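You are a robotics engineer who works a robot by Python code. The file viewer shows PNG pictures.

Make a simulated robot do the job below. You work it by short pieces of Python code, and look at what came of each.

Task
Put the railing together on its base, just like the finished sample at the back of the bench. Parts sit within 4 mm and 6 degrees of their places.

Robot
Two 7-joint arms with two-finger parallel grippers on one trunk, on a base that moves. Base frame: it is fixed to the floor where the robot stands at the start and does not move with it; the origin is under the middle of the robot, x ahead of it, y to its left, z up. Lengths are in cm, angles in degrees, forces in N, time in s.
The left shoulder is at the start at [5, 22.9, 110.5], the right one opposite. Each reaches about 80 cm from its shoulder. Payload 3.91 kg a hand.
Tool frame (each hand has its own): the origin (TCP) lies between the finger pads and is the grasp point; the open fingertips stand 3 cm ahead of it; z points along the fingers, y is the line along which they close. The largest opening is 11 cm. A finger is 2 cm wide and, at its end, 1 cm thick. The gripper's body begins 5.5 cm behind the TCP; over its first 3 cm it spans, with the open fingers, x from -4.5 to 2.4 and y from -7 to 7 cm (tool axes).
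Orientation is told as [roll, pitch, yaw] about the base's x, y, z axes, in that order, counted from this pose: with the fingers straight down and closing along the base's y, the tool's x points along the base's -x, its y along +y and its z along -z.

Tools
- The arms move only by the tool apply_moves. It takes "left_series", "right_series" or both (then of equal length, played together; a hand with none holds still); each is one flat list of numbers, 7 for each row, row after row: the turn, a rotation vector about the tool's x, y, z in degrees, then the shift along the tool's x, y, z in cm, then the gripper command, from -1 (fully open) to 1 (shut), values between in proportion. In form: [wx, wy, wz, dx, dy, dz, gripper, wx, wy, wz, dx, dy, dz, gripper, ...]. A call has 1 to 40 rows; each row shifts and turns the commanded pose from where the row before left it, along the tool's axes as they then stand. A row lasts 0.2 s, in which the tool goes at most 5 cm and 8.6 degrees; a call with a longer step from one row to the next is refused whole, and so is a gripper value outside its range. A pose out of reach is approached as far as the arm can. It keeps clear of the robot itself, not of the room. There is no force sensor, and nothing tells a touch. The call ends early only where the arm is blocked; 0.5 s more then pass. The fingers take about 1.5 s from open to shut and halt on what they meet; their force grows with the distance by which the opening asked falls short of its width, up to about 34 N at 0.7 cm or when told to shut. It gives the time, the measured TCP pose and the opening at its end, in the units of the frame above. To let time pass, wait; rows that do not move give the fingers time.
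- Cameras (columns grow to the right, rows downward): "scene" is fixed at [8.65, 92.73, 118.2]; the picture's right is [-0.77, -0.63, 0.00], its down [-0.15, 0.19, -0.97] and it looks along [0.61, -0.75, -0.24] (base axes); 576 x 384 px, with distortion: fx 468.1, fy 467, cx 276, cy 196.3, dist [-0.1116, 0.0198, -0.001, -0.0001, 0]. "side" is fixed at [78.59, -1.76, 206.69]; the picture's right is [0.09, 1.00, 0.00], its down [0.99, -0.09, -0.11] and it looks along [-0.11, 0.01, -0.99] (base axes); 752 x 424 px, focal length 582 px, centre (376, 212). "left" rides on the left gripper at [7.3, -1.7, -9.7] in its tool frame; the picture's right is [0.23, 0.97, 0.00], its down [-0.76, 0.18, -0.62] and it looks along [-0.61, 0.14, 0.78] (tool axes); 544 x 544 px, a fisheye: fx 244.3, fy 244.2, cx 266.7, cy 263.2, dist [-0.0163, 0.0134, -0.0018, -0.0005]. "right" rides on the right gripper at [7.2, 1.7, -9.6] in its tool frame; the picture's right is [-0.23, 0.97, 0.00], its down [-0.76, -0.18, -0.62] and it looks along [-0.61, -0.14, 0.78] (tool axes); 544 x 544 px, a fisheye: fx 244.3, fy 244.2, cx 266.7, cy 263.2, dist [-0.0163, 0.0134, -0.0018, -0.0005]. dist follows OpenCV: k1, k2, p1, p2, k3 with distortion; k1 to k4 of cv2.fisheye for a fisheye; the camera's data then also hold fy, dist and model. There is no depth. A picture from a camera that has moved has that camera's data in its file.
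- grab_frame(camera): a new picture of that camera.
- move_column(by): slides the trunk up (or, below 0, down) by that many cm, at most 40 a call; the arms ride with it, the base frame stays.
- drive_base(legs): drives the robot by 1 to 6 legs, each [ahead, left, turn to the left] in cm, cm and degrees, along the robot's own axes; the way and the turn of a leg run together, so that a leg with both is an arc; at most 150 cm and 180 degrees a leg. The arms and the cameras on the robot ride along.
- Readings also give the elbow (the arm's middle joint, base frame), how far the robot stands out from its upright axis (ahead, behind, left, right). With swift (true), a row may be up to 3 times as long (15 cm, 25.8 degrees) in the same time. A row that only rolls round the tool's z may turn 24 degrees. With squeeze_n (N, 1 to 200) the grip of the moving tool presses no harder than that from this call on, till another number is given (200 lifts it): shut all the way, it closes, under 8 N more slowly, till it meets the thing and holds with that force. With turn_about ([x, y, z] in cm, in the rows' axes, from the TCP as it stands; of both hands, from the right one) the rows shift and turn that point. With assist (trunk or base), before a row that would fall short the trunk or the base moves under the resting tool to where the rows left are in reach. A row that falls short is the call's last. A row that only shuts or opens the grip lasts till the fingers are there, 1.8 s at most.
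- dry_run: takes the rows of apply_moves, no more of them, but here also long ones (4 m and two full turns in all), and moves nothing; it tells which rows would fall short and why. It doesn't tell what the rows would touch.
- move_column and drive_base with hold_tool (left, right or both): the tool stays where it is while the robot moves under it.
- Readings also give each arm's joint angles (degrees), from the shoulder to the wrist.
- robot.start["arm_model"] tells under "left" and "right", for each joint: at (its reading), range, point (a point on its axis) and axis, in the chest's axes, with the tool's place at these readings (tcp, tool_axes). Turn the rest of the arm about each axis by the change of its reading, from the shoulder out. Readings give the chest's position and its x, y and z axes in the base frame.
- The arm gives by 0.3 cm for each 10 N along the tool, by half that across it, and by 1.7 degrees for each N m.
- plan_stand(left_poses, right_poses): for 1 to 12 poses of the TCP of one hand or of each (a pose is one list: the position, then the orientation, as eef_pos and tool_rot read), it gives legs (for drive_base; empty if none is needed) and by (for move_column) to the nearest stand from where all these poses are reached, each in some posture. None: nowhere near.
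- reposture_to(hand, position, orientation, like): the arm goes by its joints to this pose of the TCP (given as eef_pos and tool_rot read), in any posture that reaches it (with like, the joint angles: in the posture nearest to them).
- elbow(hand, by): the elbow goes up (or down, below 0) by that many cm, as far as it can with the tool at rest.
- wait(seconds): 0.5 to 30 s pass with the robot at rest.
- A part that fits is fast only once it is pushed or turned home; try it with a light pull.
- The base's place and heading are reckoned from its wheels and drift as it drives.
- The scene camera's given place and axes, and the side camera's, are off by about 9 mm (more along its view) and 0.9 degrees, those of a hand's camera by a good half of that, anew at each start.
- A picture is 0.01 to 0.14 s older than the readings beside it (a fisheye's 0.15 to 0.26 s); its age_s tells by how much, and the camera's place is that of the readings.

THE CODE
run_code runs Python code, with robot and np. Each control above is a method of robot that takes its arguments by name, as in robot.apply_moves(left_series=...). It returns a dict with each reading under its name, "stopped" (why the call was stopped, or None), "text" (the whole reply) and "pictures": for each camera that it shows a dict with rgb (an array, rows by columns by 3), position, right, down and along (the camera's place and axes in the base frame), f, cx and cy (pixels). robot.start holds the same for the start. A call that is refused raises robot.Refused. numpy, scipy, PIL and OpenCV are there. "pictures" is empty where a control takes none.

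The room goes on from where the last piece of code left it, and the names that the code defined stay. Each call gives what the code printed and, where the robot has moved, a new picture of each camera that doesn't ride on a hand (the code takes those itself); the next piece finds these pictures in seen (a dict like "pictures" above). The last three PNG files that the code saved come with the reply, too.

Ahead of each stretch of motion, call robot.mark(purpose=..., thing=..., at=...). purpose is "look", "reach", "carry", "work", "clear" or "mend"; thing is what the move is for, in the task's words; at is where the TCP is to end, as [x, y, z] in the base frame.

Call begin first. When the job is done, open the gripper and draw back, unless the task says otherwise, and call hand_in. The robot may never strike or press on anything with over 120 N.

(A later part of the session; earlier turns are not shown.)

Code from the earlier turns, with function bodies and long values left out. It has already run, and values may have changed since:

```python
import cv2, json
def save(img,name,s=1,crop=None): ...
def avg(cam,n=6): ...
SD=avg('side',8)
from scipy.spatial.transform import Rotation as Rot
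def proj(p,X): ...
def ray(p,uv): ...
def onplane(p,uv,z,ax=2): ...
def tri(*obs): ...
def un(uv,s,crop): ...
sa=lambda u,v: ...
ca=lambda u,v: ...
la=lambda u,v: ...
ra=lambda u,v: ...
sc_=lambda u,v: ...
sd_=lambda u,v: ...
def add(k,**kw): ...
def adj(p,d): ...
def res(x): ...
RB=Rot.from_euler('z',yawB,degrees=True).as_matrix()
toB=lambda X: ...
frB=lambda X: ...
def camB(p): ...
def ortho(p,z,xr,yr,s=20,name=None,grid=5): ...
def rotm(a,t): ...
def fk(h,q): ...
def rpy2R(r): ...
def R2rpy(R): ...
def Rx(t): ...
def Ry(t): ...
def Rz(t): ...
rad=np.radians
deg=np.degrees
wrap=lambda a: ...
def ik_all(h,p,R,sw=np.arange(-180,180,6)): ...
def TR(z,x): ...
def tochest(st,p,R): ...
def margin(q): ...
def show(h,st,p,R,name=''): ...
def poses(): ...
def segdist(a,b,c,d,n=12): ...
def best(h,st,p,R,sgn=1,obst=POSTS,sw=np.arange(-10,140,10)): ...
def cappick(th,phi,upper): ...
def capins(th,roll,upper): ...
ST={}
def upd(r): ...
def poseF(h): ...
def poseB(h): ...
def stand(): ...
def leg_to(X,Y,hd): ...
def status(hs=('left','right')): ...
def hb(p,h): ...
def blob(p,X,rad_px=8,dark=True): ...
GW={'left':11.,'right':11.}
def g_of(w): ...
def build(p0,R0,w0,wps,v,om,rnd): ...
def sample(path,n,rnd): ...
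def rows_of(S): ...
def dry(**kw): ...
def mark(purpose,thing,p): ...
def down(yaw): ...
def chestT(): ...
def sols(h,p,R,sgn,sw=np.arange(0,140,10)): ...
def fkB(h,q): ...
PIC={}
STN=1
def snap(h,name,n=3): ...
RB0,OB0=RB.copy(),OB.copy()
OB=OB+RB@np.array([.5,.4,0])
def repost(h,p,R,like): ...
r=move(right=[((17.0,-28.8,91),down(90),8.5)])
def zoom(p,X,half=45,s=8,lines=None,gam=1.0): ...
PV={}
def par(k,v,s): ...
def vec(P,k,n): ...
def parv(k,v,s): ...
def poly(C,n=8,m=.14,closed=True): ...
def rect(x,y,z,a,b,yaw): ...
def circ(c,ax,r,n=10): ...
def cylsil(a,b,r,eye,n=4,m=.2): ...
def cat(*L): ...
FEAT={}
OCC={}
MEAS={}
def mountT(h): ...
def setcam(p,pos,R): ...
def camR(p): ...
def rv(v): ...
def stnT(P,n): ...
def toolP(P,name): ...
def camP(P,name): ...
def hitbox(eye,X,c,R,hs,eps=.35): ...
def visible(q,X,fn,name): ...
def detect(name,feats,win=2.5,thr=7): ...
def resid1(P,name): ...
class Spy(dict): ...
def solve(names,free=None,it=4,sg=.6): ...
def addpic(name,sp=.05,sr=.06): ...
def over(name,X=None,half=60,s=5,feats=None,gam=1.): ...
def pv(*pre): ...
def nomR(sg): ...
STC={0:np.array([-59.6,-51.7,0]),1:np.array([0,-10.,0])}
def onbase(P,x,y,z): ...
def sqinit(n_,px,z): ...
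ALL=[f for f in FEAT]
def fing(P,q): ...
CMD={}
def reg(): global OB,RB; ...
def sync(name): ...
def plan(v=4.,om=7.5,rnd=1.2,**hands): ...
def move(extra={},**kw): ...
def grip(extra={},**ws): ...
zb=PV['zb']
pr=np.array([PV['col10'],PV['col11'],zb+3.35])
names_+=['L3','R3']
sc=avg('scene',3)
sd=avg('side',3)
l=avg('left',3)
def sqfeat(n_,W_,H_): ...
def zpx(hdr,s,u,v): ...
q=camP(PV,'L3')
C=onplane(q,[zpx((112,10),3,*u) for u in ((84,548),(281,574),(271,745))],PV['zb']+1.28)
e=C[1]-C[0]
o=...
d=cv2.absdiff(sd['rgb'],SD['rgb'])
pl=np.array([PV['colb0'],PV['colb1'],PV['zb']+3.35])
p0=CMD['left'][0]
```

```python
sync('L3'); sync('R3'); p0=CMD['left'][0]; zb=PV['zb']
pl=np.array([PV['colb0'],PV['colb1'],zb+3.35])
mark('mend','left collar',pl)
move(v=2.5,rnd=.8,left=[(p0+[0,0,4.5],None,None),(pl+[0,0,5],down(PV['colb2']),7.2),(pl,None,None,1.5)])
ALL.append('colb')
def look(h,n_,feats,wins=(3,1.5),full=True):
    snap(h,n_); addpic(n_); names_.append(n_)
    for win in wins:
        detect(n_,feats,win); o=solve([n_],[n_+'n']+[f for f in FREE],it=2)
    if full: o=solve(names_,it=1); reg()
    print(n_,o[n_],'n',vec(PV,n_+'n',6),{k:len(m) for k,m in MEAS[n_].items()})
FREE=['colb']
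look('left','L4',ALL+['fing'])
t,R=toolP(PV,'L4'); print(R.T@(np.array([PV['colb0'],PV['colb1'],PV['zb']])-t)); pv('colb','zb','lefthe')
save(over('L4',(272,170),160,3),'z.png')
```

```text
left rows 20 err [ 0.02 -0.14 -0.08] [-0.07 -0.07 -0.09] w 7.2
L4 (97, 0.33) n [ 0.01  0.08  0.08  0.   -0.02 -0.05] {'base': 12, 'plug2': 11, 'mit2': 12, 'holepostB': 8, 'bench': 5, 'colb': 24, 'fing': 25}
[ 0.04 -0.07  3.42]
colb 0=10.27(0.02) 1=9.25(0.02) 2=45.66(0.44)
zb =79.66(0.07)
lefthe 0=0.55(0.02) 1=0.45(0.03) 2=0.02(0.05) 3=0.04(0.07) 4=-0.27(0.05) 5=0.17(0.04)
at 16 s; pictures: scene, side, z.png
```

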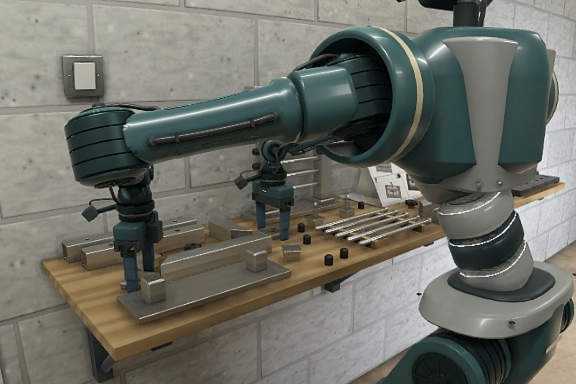

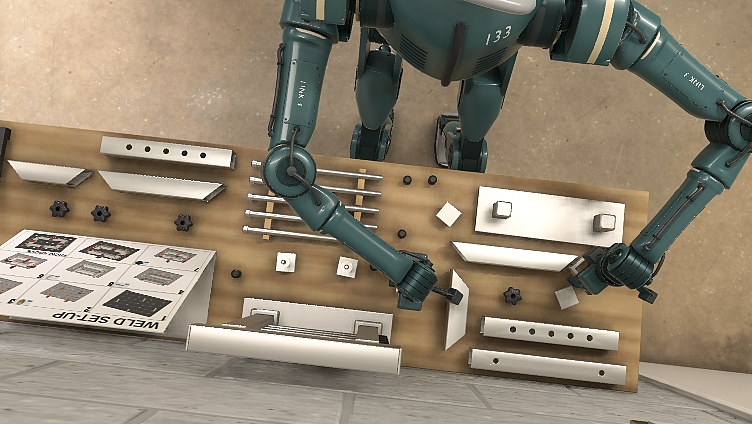

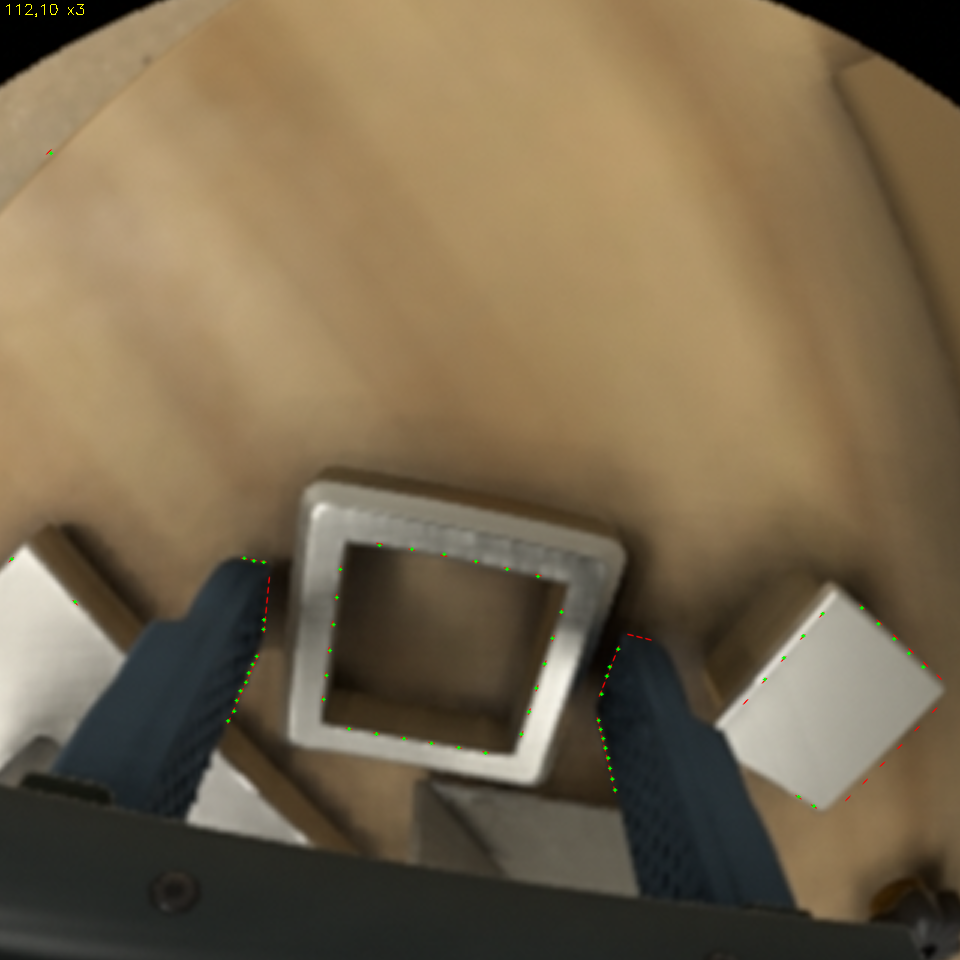

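```python
sync('L4'); zb=PV['zb']
mark('reach','collars',CMD['right'][0]-[0,0,.25])
r=move(right=[(CMD['right'][0]+[-.08,.08,-.25],None,7.2)])
grip(left=0,right=0)
print(ST['left_gripper_width'],ST['right_gripper_width'])
tl=np.array([0,11,zb+9.6]); tr=np.array([0,-11,zb+9.6])
kw=dict(v=3.2,left=[(CMD['left'][0]+[0,0,6.8],None,None),(tl+[0,0,.3],down(90),None),(tl,None,None)],right=[(CMD['right'][0]+[0,0,7],None,None),(tr+[0,0,.3],down(90),None),(tr,None,None)])
d=dry(**kw)
if 'every row' in d['text'] and min(ST['left_gripper_width'],ST['right_gripper_width'])>5:
    mark('carry','collars to the spigots of the base',tr)
    move(**kw); status()
    snap('left','L5'); snap('right','R5'); addpic('L5'); addpic('R5')
    save(np.hstack([over('L5',(272,170),160,3,['base','spigL','spigR']),over('R5',(272,170),160,3,['base','spigL','spigR'])]),'z.png')
```

```text
right rows 1 err [-0.15 -0.09 -0.04] [-0.   -0.08 -0.12] w 7.18
left w 5.96 err [-0.    0.07 -0.13]
right w 5.93 err [-0.15 -0.05 -0.04]
5.96 5.93
dry 13 every row is in reach
left rows 13 err [-0.    0.19 -0.  ] [-0.3   0.1   0.18] w 5.96
right rows 13 err [-0.06 -0.09 -0.34] [ 0.    0.   -0.22] w 5.93
left [-0.   11.19 89.26] z [-0.002, -0.005, -1.0] x [-0.003, 1.0, -0.005] w 5.96 q [65, 87, -80, 120, 82, -78, -56] elb [-25.  26. 115.]
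right [ -0.06 -11.09  88.92] z [0.0, 0.0, -1.0] x [0.004, 1.0, 0.0] w 5.93 q [89, -16, -104, 78, -89, 77, 5] elb [  1. -40. 115.]
stand [-33.61 -28.     0.18 115.9 ] t 21.2
at 21 s; pictures: scene, side, z.png
```

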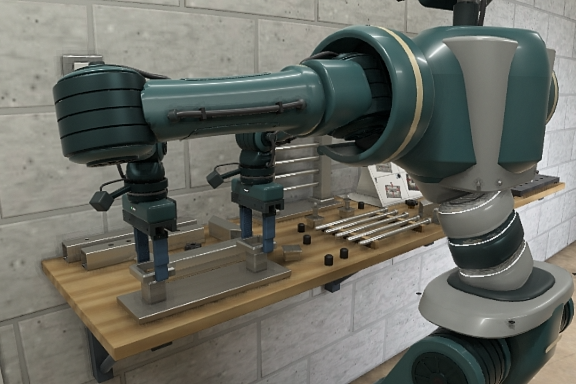

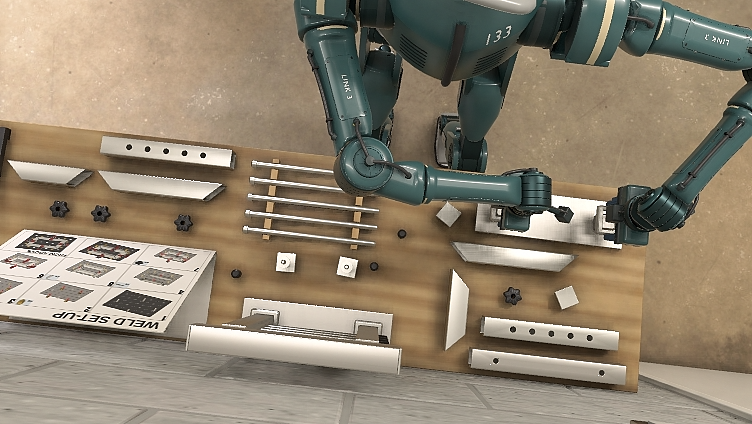

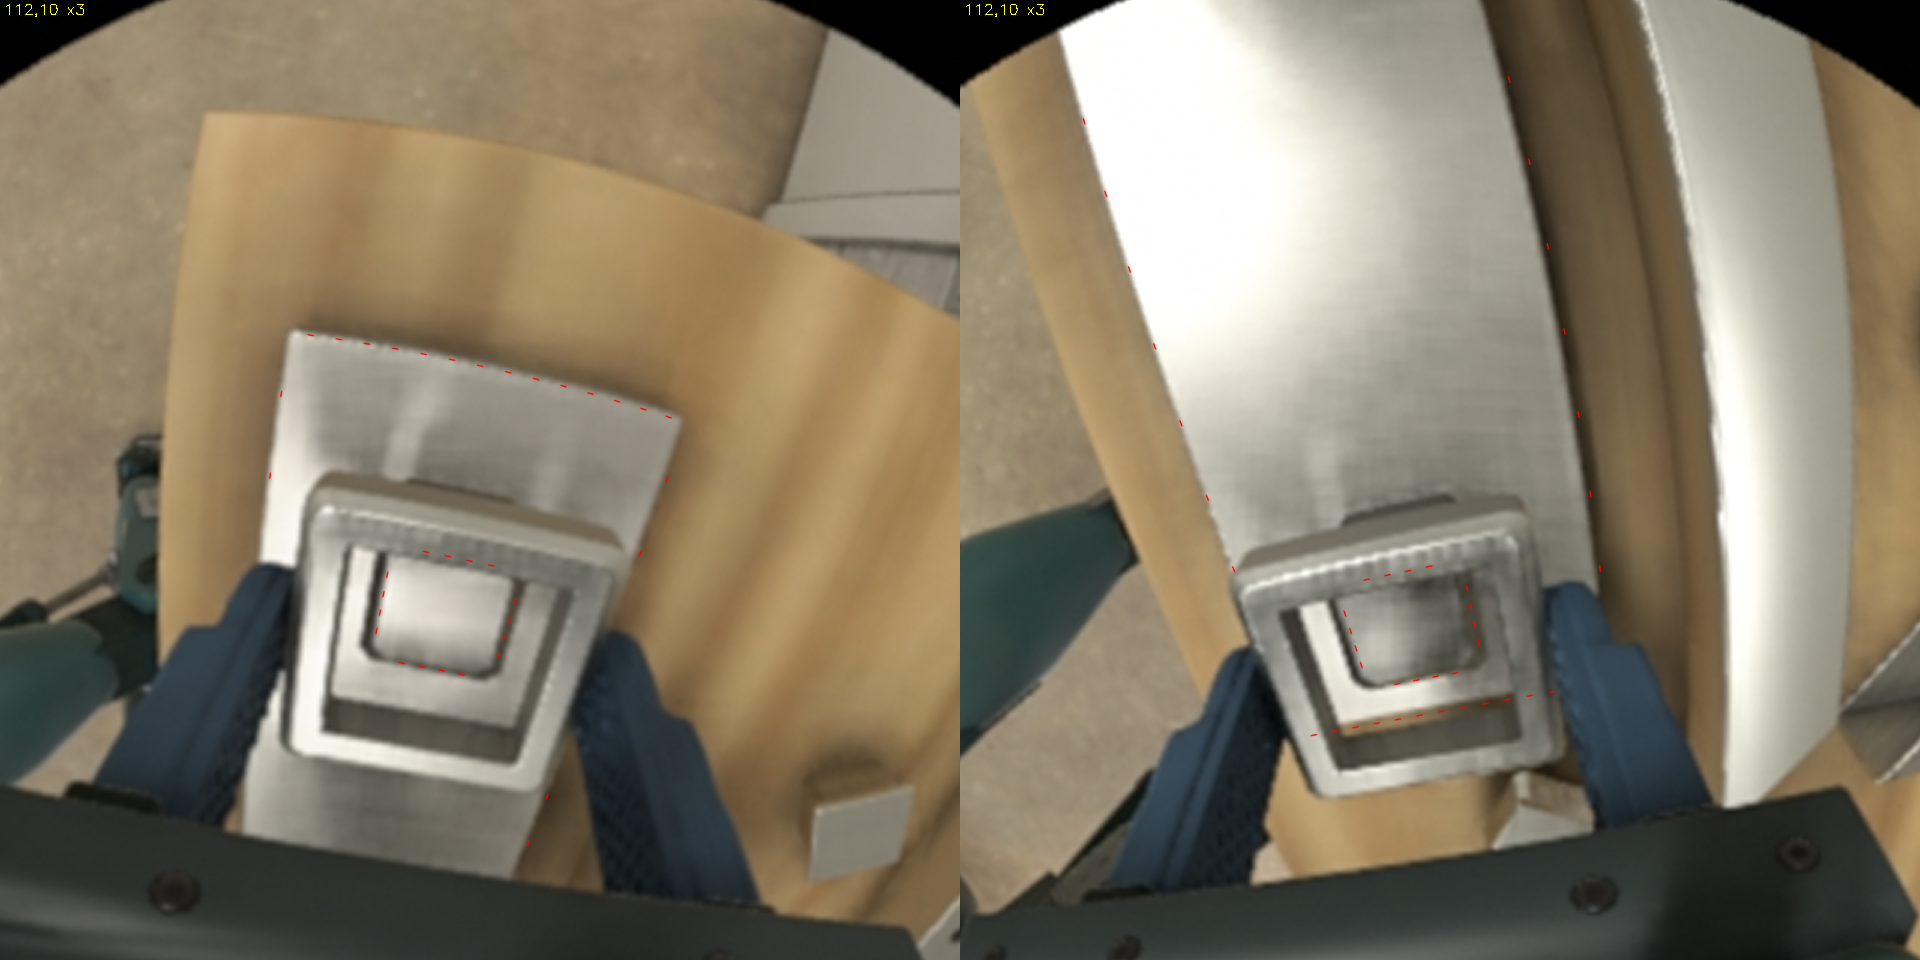

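```python
def held(P,q,k):
    t,R=q['tool']; v=vec(P,k,6); return t+R@v[:3],R@rv(v[3:])
def mkheldcol(k,names):
    parv(k,[0,0,2.1,0,0,0],[.2,.05,.1,.3,.7,.3])
    def f(P,q):
        c,R=held(P,q,k); X,T=poly(rect(0,0,0,P['coW'],P['coW'],0),8,.12); return X@R.T+c,T@R.T
    def oc(P,q):
        if q.get('name') not in names: return []
        c,R=held(P,q,k); return [(c+R@[a*2.55,b*2.55,.64],R,(.55 if a else 3.1,.55 if b else 3.1,.72)) for a,b in((1,0),(-1,0),(0,1),(0,-1))]
    FEAT[k]=f; OCC[k]=oc
for n_ in PIC: PIC[n_]['name']=n_
_snap=snap
def snap(h,name,n=3):
    p=_snap(h,name,n); p['name']=name; return p
HCL=['L5','L6','L7']; HCR=['R5','R6','R7']
mkheldcol('hcL',HCL); mkheldcol('hcR',HCR)
for f in ('col1','colb'): ALL.remove(f)
names_+=['L5','R5']
for win in (4,2.5,1.5):
    detect('L5',ALL+['hcL'],win); detect('R5',ALL+['hcR'],win); o=solve(names_,it=2)
print(o); pv('hcL','hcR','coW','lefthe','righthe','zb','stn1_','bW','bL','bH','sg','L5n','R5n')
for n_,k in (('L5','hcL'),('R5','hcR')):
    q=camP(PV,n_); c,R=held(PV,q,k); print(n_,'collar top centre',c,'x',R[:,0].round(3),'z',R[:,2].round(3), 'tool',q['tool'][0])
save(np.hstack([over('L5',(260,200),80,6),over('R5',(265,210),80,6)]),'z.png')
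```

```text
{'SD': (462, 0.21), 'SC': (371, 0.42), 'L1': (368, 0.23), 'R1': (427, 0.26), 'L2': (162, 0.15), 'R2': (158, 0.21), 'L0': (88, 0.21), 'R0': (106, 0.22), 'L3': (37, 0.36), 'R3': (108, 0.18), 'L4': (97, 0.4), 'L5': (127, 0.32), 'R5': (105, 0.42)}
hcL 0=-0.06(0.03) 1=-0.01(0.01) 2=2.00(0.06) 3=-0.02(0.29) 4=0.60(0.46) 5=-0.07(0.24)
hcR 0=0.01(0.04) 1=-0.03(0.02) 2=1.99(0.06) 3=0.09(0.29) 4=0.42(0.49) 5=-0.01(0.25)
coW =4.14(0.01)
lefthe 0=0.54(0.01) 1=0.44(0.03) 2=0.05(0.04) 3=0.08(0.07) 4=-0.24(0.05) 5=0.21(0.04)
righthe 0=0.32(0.02) 1=0.29(0.03) 2=-0.99(0.05) 3=0.29(0.07) 4=0.07(0.05) 5=-0.57(0.04)
zb =79.53(0.06)
stn1_ 0=-0.36(0.02) 1=-0.75(0.02) 2=0.09(0.06)
bW =9.91(0.02)
bL =31.94(0.03)
bH =1.37(0.04)
sg W=2.79(0.02) H=5.30(0.05) Y=11.00(0.01)
L5n 0=0.02(0.03) 1=-0.02(0.03) 2=0.09(0.03) 3=-0.02(0.06) 4=-0.05(0.05) 5=-0.05(0.04)
R5n 0=0.08(0.02) 1=-0.06(0.03) 2=0.14(0.03) 3=-0.01(0.06) 4=-0.05(0.05) 5=-0.00(0.05)
L5 collar top centre [-0.02 11.06 87.21] x [-0.    1.    0.01] z [-0.    0.01 -1.  ] tool [-0.01 11.12 89.21]
R5 collar top centre [  0.05 -11.06  87.1 ] x [0.   1.   0.01] z [-0.    0.01 -1.  ] tool [  0.08 -11.07  89.09]
at 21 s; pictures: z.png
```

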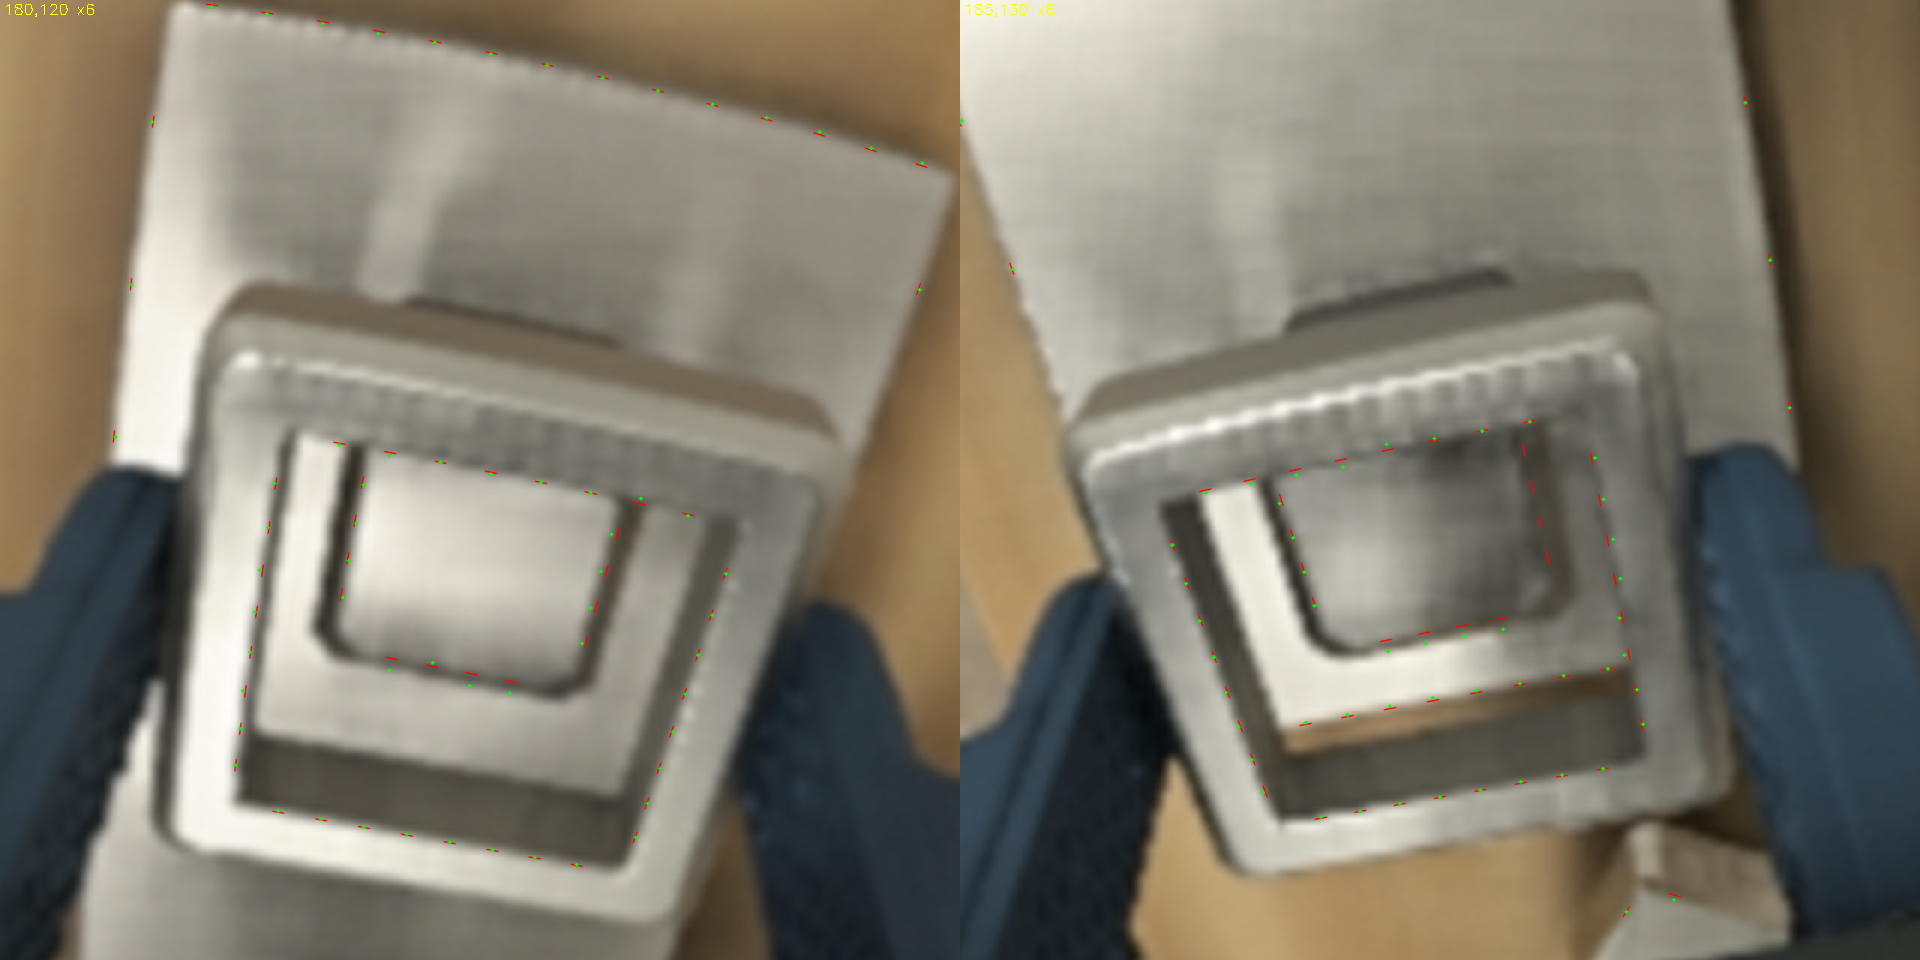

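```python
reg(); sync('L5'); sync('R5')
ztop=PV['zb']+PV['bH']
def coltarget(k,y,dz):
    v=vec(PV,k,6); R=down(90); return np.array([0,y,ztop+PV['coH']+dz])-R@v[:3],R
tl,_=coltarget('hcL',11,.25); tr,_=coltarget('hcR',-11,.25); print(tl,tr)
mark('carry','collars down over the spigots',tr)
move(v=1.5,left=[(tl+[0,0,3.5],down(90),None),(tl,None,None)],right=[(tr+[0,0,3.5],down(90),None),(tr,None,None)])
par('sgA',1.75,.05); par('sgS',4.6,.3)
def spigfeat(P,q,k):
    c=onbase(P,0,k*P['sgY'],0); R=Rz(rad(P['bpos2'])); a=P['sgA']; e=(q['position']-c)@R; L=[]; far=np.array([1e3,1e3,1e3])
    for n in ((1,0),(0,1),(-1,0),(0,-1)):
        n=np.array([*n,0.]); t=np.array([-n[1],n[0],0]); front=e@n>a+1.5; back=e@n<a-.3
        X,T=poly([n*a-t*a+[0,0,P['bH']],n*a+t*a+[0,0,P['bH']]],4,.25,False); L.append((X+(0 if front else far),T))
        b=P['sgW']/2; wid=abs((e@n-b)*(P['sgH']-P['sgS'])+(a-b)*(e[2]-P['sgH']))/np.linalg.norm(e)**2*q['f']*np.sign((e@n-b)*(P['sgH']-P['sgS'])+(a-b)*(e[2]-P['sgH']))
        X,T=poly([n*b-t*b+[0,0,P['sgH']],n*b+t*b+[0,0,P['sgH']]],4,.25,False); L.append((X+(0 if abs(wid)>2.5 else far),T))
        X,T=poly([n*a-t*a+[0,0,P['sgS']],n*a+t*a+[0,0,P['sgS']]],4,.3,False); L.append((X+(0 if (wid>2.5 and back) else far),T))
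    X,T=cat(*L); return X@R.T+c,T@R.T
snap('left','L6'); snap('right','R6'); addpic('L6'); addpic('R6'); names_+=['L6','R6']
for win in (3,1.5):
    detect('L6',ALL+['hcL'],win); detect('R6',ALL+['hcR'],win); o=solve(names_,it=2)
print(o); pv('hcL','hcR','coW','lefthe','righthe','zb','bH','sg','L6n','R6n')
for n_,k in (('L6','hcL'),('R6','hcR')):
    q=camP(PV,n_); c,R=held(PV,q,k); print(n_,'collar top centre',c,'x',R[:,0].round(3).tolist(), 'tool',q['tool'][0])
save(np.hstack([over('L6',(260,200),80,6),over('R6',(265,210),80,6)]),'z.png')
```

```text
[ 0.01 11.06 84.44] [  0.03 -11.01  84.43]
left rows 6 err [ 0.03 -0.14  0.04] [ 0.2  -0.1  -0.01] w 5.96
right rows 6 err [-0.15  0.07 -0.11] [-0.    0.    0.29] w 5.93
{'SD': (462, 0.22), 'SC': (371, 0.42), 'L1': (368, 0.22), 'R1': (427, 0.27), 'L2': (162, 0.14), 'R2': (158, 0.23), 'L0': (88, 0.21), 'R0': (106, 0.2), 'L3': (37, 0.37), 'R3': (108, 0.19), 'L4': (97, 0.43), 'L5': (127, 0.34), 'R5': (105, 0.41), 'L6': (84, 0.33), 'R6': (71, 0.33)}
hcL 0=-0.03(0.03) 1=-0.02(0.01) 2=1.98(0.06) 3=-0.03(0.29) 4=0.33(0.44) 5=-0.03(0.22)
hcR 0=0.03(0.03) 1=-0.02(0.01) 2=1.98(0.06) 3=0.08(0.29) 4=0.44(0.44) 5=0.03(0.23)
coW =4.14(0.01)
lefthe 0=0.55(0.01) 1=0.44(0.03) 2=0.08(0.04) 3=0.10(0.06) 4=-0.25(0.05) 5=0.21(0.04)
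righthe 0=0.32(0.02) 1=0.29(0.03) 2=-0.97(0.05) 3=0.30(0.07) 4=0.07(0.05) 5=-0.59(0.04)
zb =79.54(0.06)
bH =1.36(0.04)
sg W=2.78(0.01) H=5.31(0.04) Y=11.00(0.01) A=1.75(0.00) S=4.60(0.00)
L6n 0=-0.00(0.02) 1=0.07(0.02) 2=-0.04(0.02) 3=0.01(0.06) 4=0.02(0.05) 5=0.00(0.05)
R6n 0=-0.06(0.02) 1=-0.01(0.03) 2=-0.07(0.03) 3=0.01(0.06) 4=0.04(0.05) 5=0.04(0.05)
L6 collar top centre [-0.   10.99 82.57] x [-0.002, 1.0, 0.008] tool [ 0.01 11.01 84.55]
R6 collar top centre [ -0.17 -10.92  82.4 ] x [-0.004, 1.0, 0.008] tool [ -0.15 -10.95  84.38]
at 23 s; pictures: scene, side, z.png
```

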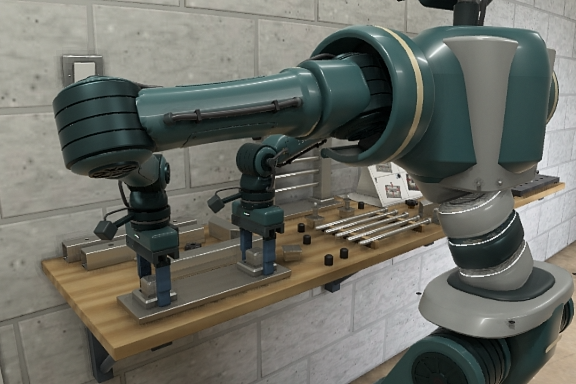

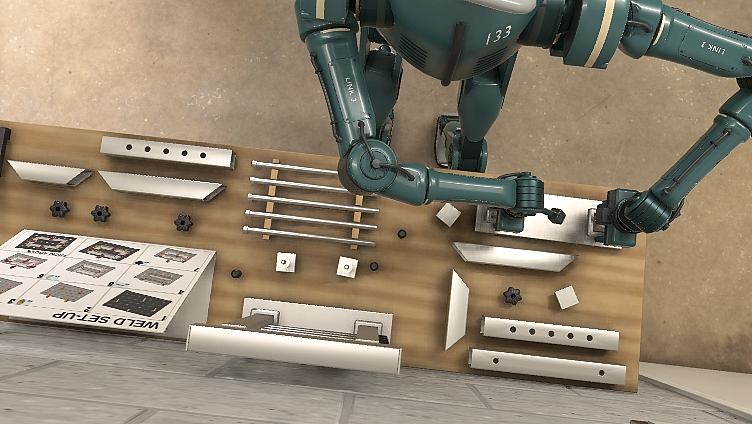

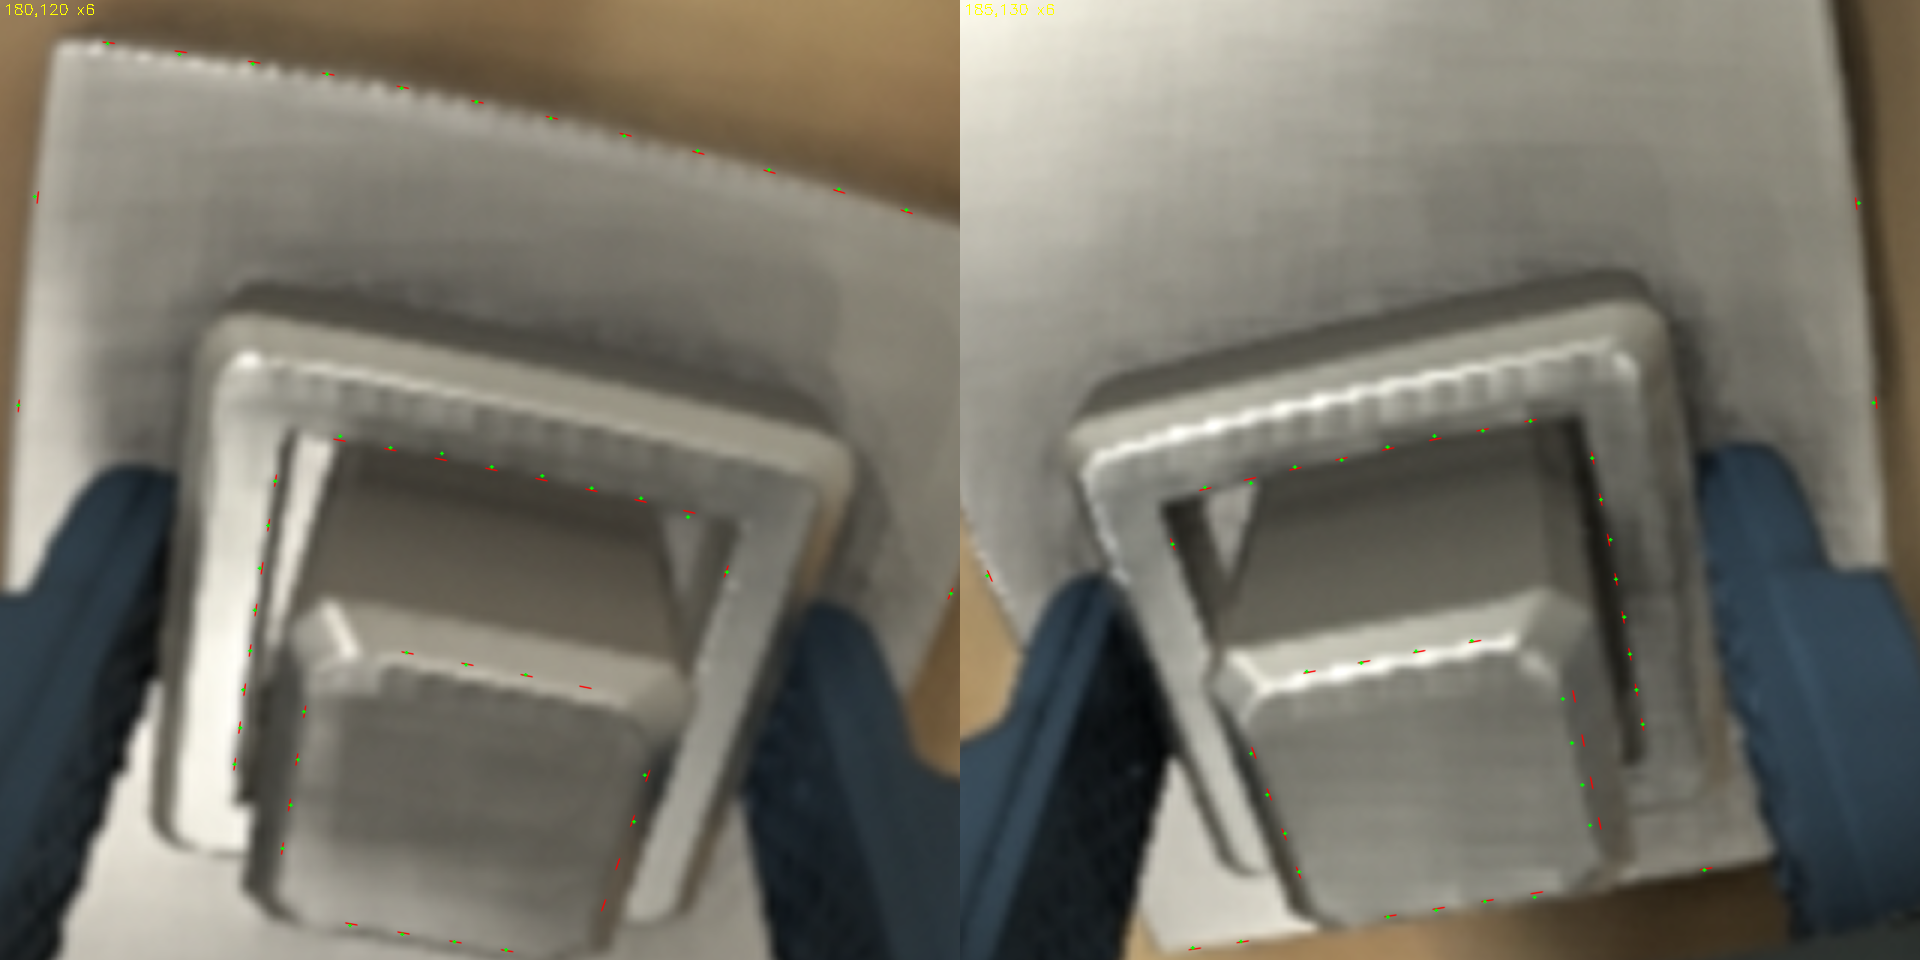

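```python
reg(); sync('L6'); sync('R6'); ztop=PV['zb']+PV['bH']
tl,_=coltarget('hcL',11,0); tr,_=coltarget('hcR',-11,0)
mark('carry','collars onto the base',tr)
move(v=.3,left=[(tl,down(90),None)],right=[(tr+[0,0,.1],down(90),None),(tr,None,None)])
snap('left','L7'); snap('right','R7'); addpic('L7',.08); addpic('R7',.08); names_+=['L7','R7']
for win in (3,1.5):
    detect('L7',ALL+['hcL'],win); detect('R7',ALL+['hcR'],win); o=solve(names_,it=2)
print(o['L7'],o['R7']); pv('hcL','hcR','zb','bH','L7n','R7n')
for n_,k in (('L7','hcL'),('R7','hcR')):
    q=camP(PV,n_); c,R=held(PV,q,k); print(n_,'collar top centre',c,'x',R[:,0].round(3).tolist(), 'tool',q['tool'][0])
save(np.hstack([over('L7',(260,200),80,6),over('R7',(265,210),80,6)]),'z.png')
```

```text
left rows 3 err [ 0.22 -0.01  0.42] [ 0.1 -0.  -0. ] w 5.96
right rows 3 err [-0.09 -0.13  0.22] [ 0.1 -0.  -0.1] w 5.93
(74, 0.39) (70, 0.36)
hcL 0=-0.01(0.03) 1=-0.02(0.01) 2=1.98(0.05) 3=-0.03(0.29) 4=0.11(0.41) 5=-0.03(0.21)
hcR 0=0.03(0.03) 1=-0.02(0.01) 2=1.98(0.06) 3=0.05(0.29) 4=0.41(0.42) 5=0.08(0.21)
zb =79.53(0.06)
bH =1.37(0.04)
L7n 0=-0.11(0.02) 1=-0.05(0.02) 2=-0.03(0.03) 3=-0.03(0.06) 4=-0.05(0.05) 5=-0.02(0.05)
R7n 0=-0.09(0.02) 1=0.08(0.03) 2=-0.07(0.03) 3=0.03(0.06) 4=0.03(0.05) 5=0.01(0.05)
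L7 collar top centre [ 0.03 11.08 82.36] x [-0.003, 1.0, 0.004] tool [ 0.04 11.08 84.34]
R7 collar top centre [ -0.11 -10.98  82.41] x [0.003, 1.0, 0.01] tool [ -0.08 -11.02  84.39]
at 24 s; pictures: scene, side, z.png
```

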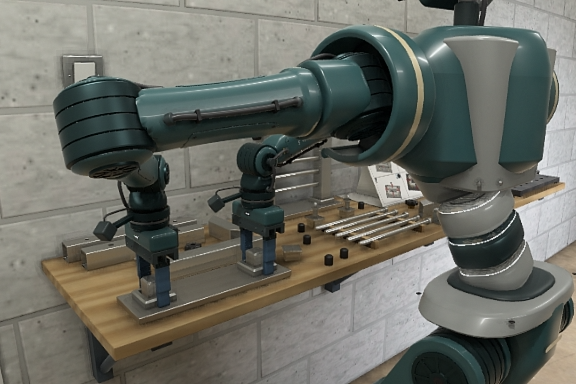

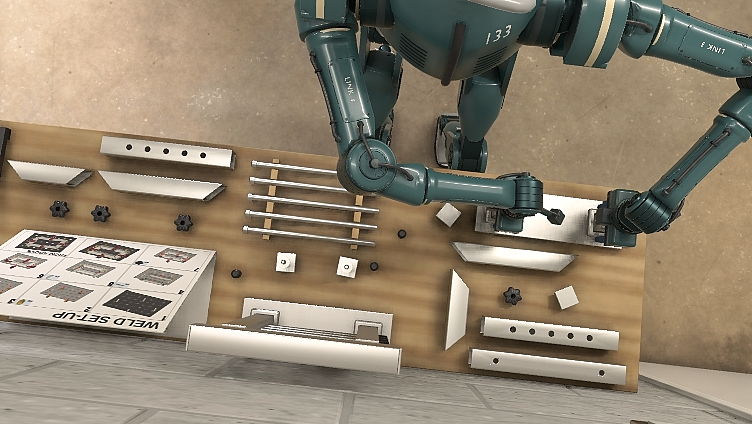

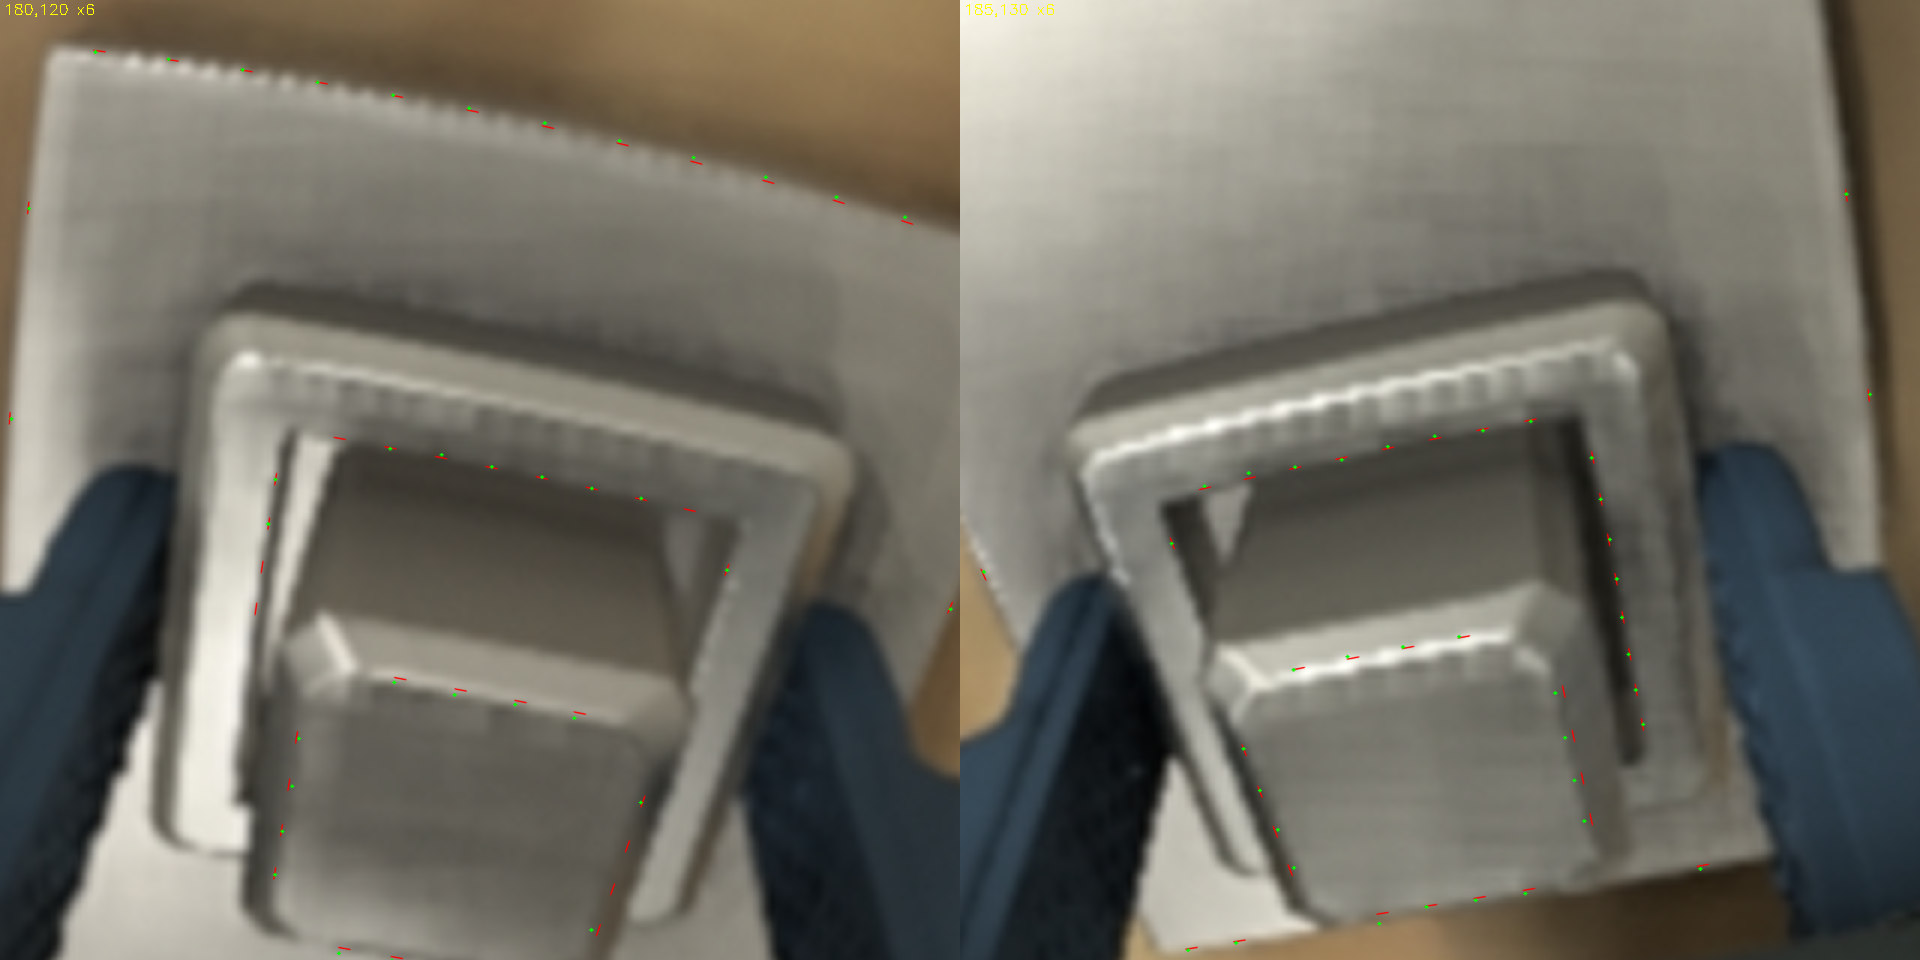

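```python
pv('coH','plH','mitH','saH')
def basefeat(P,q):
    C=rect(P['bpos0'],P['bpos1'],P['zb']+P['bH'],P['bW'],P['bL'],P['bpos2'])
    return cat(poly(C[[0,1]],14,.05,False),poly(C[[2,3]],14,.05,False),poly(C[[1,2]],44,.02,False),poly(C[[3,0]],44,.02,False))
FEAT['base']=basefeat
par('sgC',.25,.1); par('sgA',1.75,.05); par('sgS',4.8,.3)
FAR=np.array([1e3,1e3,1e3])
def spigfeat(P,q,k):
    c=onbase(P,0,k*P['sgY'],0); R=Rz(rad(P['bpos2'])); a=P['sgA']; e=(camcache(q)-c)@R; L=[]; ch=P['sgC']
    for n in ((1,0),(0,1),(-1,0),(0,-1)):
        n=np.array([*n,0.]); t=np.array([-n[1],n[0],0]); front=e@n>5
        X,T=poly([n*a-t*a+[0,0,P['bH']],n*a+t*a+[0,0,P['bH']]],4,.25,False); L.append((X+(0 if front else FAR),T))
        X,T=poly([n*a-t*a+[0,0,P['sgS']],n*a+t*a+[0,0,P['sgS']]],5,.25,False); L.append((X+(0 if front else FAR),T))
    V=np.array([[sx*(a-ch*i),sy*(a-ch*(1-i))] for sx in(1,-1) for sy in(1,-1) for i in(0,1)]); d=-e[:2]/np.linalg.norm(e[:2]); w=V-e[:2]; an=np.arctan2(d[0]*w[:,1]-d[1]*w[:,0],w@d)
    for j in (np.argmin(an),np.argmax(an)):
        X,T=poly([[*V[j],P['bH']+.2],[*V[j],4.4]],8,.05,False); L.append((X+(0 if np.linalg.norm(e[:2])>5 else FAR),T))
    X,T=cat(*L); return X@R.T+c,T@R.T
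camcache=lambda q:q['position']
for k,n_ in ((1,'spigL'),(-1,'spigR')):
    FEAT[n_]=lambda P,q,k=k:spigfeat(P,q,k)
    OCC[n_]=lambda P,q,k=k:[(onbase(P,0,k*11,3.3),np.eye(3),(1.8,1.8,2.0))]
par('coO',3.0,.02); par('coS',1.2,.2); par('coH',1.5,.2)
def colworld(P,q,k):
    c=np.array([P[k+'0'],P[k+'1'],P['zb']+P['bH']]); R=Rz(rad(P[k+'2'])); e=(q['position']-c)@R; a=P['coO']
    L=[poly(rect(0,0,P['coH'],P['coW'],P['coW'],0),8,.12)]
    for n in ((1,0),(0,1),(-1,0),(0,-1)):
        n=np.array([*n,0.]); t=np.array([-n[1],n[0],0]); X,T=poly([n*a-t*a,n*a+t*a],8,.15,False); L.append((X+(0 if e@n>6 else FAR),T))
    X,T=cat(*L); return X@R.T+c,T@R.T
for k,y in (('cwL',11),('cwR',-11)):
    parv(k,[0,y,0],[.5,.5,2]); FEAT[k]=lambda P,q,k=k:colworld(P,q,k)
PV['cwL1']=11.07; PV['cwR0']=-.1
for win in (3,2,1.5):
    for n_ in names_:
        detect(n_,['base']+(['spigL','spigR'] if n_ not in('SD','L0','R0') else []),win)
        if n_ in('SD','L0','R0'): MEAS[n_].pop('spigL',0); MEAS[n_].pop('spigR',0)
    detect('L7',['cwL'],win); detect('R7',['cwR'],win); o=solve(names_,it=2)
print(o); pv('hcL','hcR','zb','bH','bW','bL','sg','coH','coW','coO','cwL','cwR','lefthe','righthe')
for n_,k in (('L7','hcL'),('R7','hcR')):
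    q=camP(PV,n_); c,R=held(PV,q,k); print(n_,'collar top centre',c,'tool',q['tool'][0])
save(np.hstack([over('L7',(260,200),80,6),over('R7',(265,210),80,6)]),'z.png')
```

```text
coH =1.28(0.04)
plH =2.54(0.03)
mitH =3.89(0.03)
saH =2.54(0.05)
{'SD': (490, 0.22), 'SC': (481, 0.39), 'L1': (435, 0.22), 'R1': (521, 0.22), 'L2': (230, 0.22), 'R2': (160, 0.24), 'L0': (108, 0.17), 'R0': (136, 0.18), 'L3': (59, 0.19), 'R3': (108, 0.2), 'L4': (101, 0.4), 'L5': (125, 0.27), 'R5': (135, 0.27), 'L6': (98, 0.3), 'R6': (98, 0.25), 'L7': (103, 0.21), 'R7': (98, 0.26)}
hcL 0=-0.00(0.03) 1=-0.02(0.01) 2=1.97(0.05) 3=-0.03(0.29) 4=0.09(0.41) 5=-0.03(0.21)
hcR 0=0.04(0.03) 1=-0.02(0.01) 2=1.97(0.06) 3=0.05(0.29) 4=0.39(0.42) 5=0.06(0.21)
zb =79.53(0.06)
bH =1.35(0.03)
bW =9.91(0.01)
bL =31.93(0.02)
sg W=2.76(0.01) H=5.37(0.04) Y=11.01(0.01) A=1.65(0.01) S=5.16(0.04) C=0.26(0.03)
coH =1.30(0.04)
coW =4.13(0.01)
coO =3.00(0.02)
cwL 0=0.00(0.02) 1=10.97(0.03) 2=0.19(0.57)
cwR 0=-0.13(0.02) 1=-11.09(0.04) 2=-0.12(0.58)
lefthe 0=0.55(0.01) 1=0.43(0.03) 2=0.08(0.04) 3=0.09(0.06) 4=-0.25(0.05) 5=0.20(0.04)
righthe 0=0.32(0.01) 1=0.29(0.03) 2=-0.96(0.05) 3=0.33(0.06) 4=0.09(0.05) 5=-0.61(0.04)
L7 collar top centre [ 0.02 11.06 82.4 ] tool [ 0.04 11.06 84.37]
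R7 collar top centre [ -0.12 -10.93  82.45] tool [ -0.1  -10.98  84.41]
at 24 s; pictures: z.png
```

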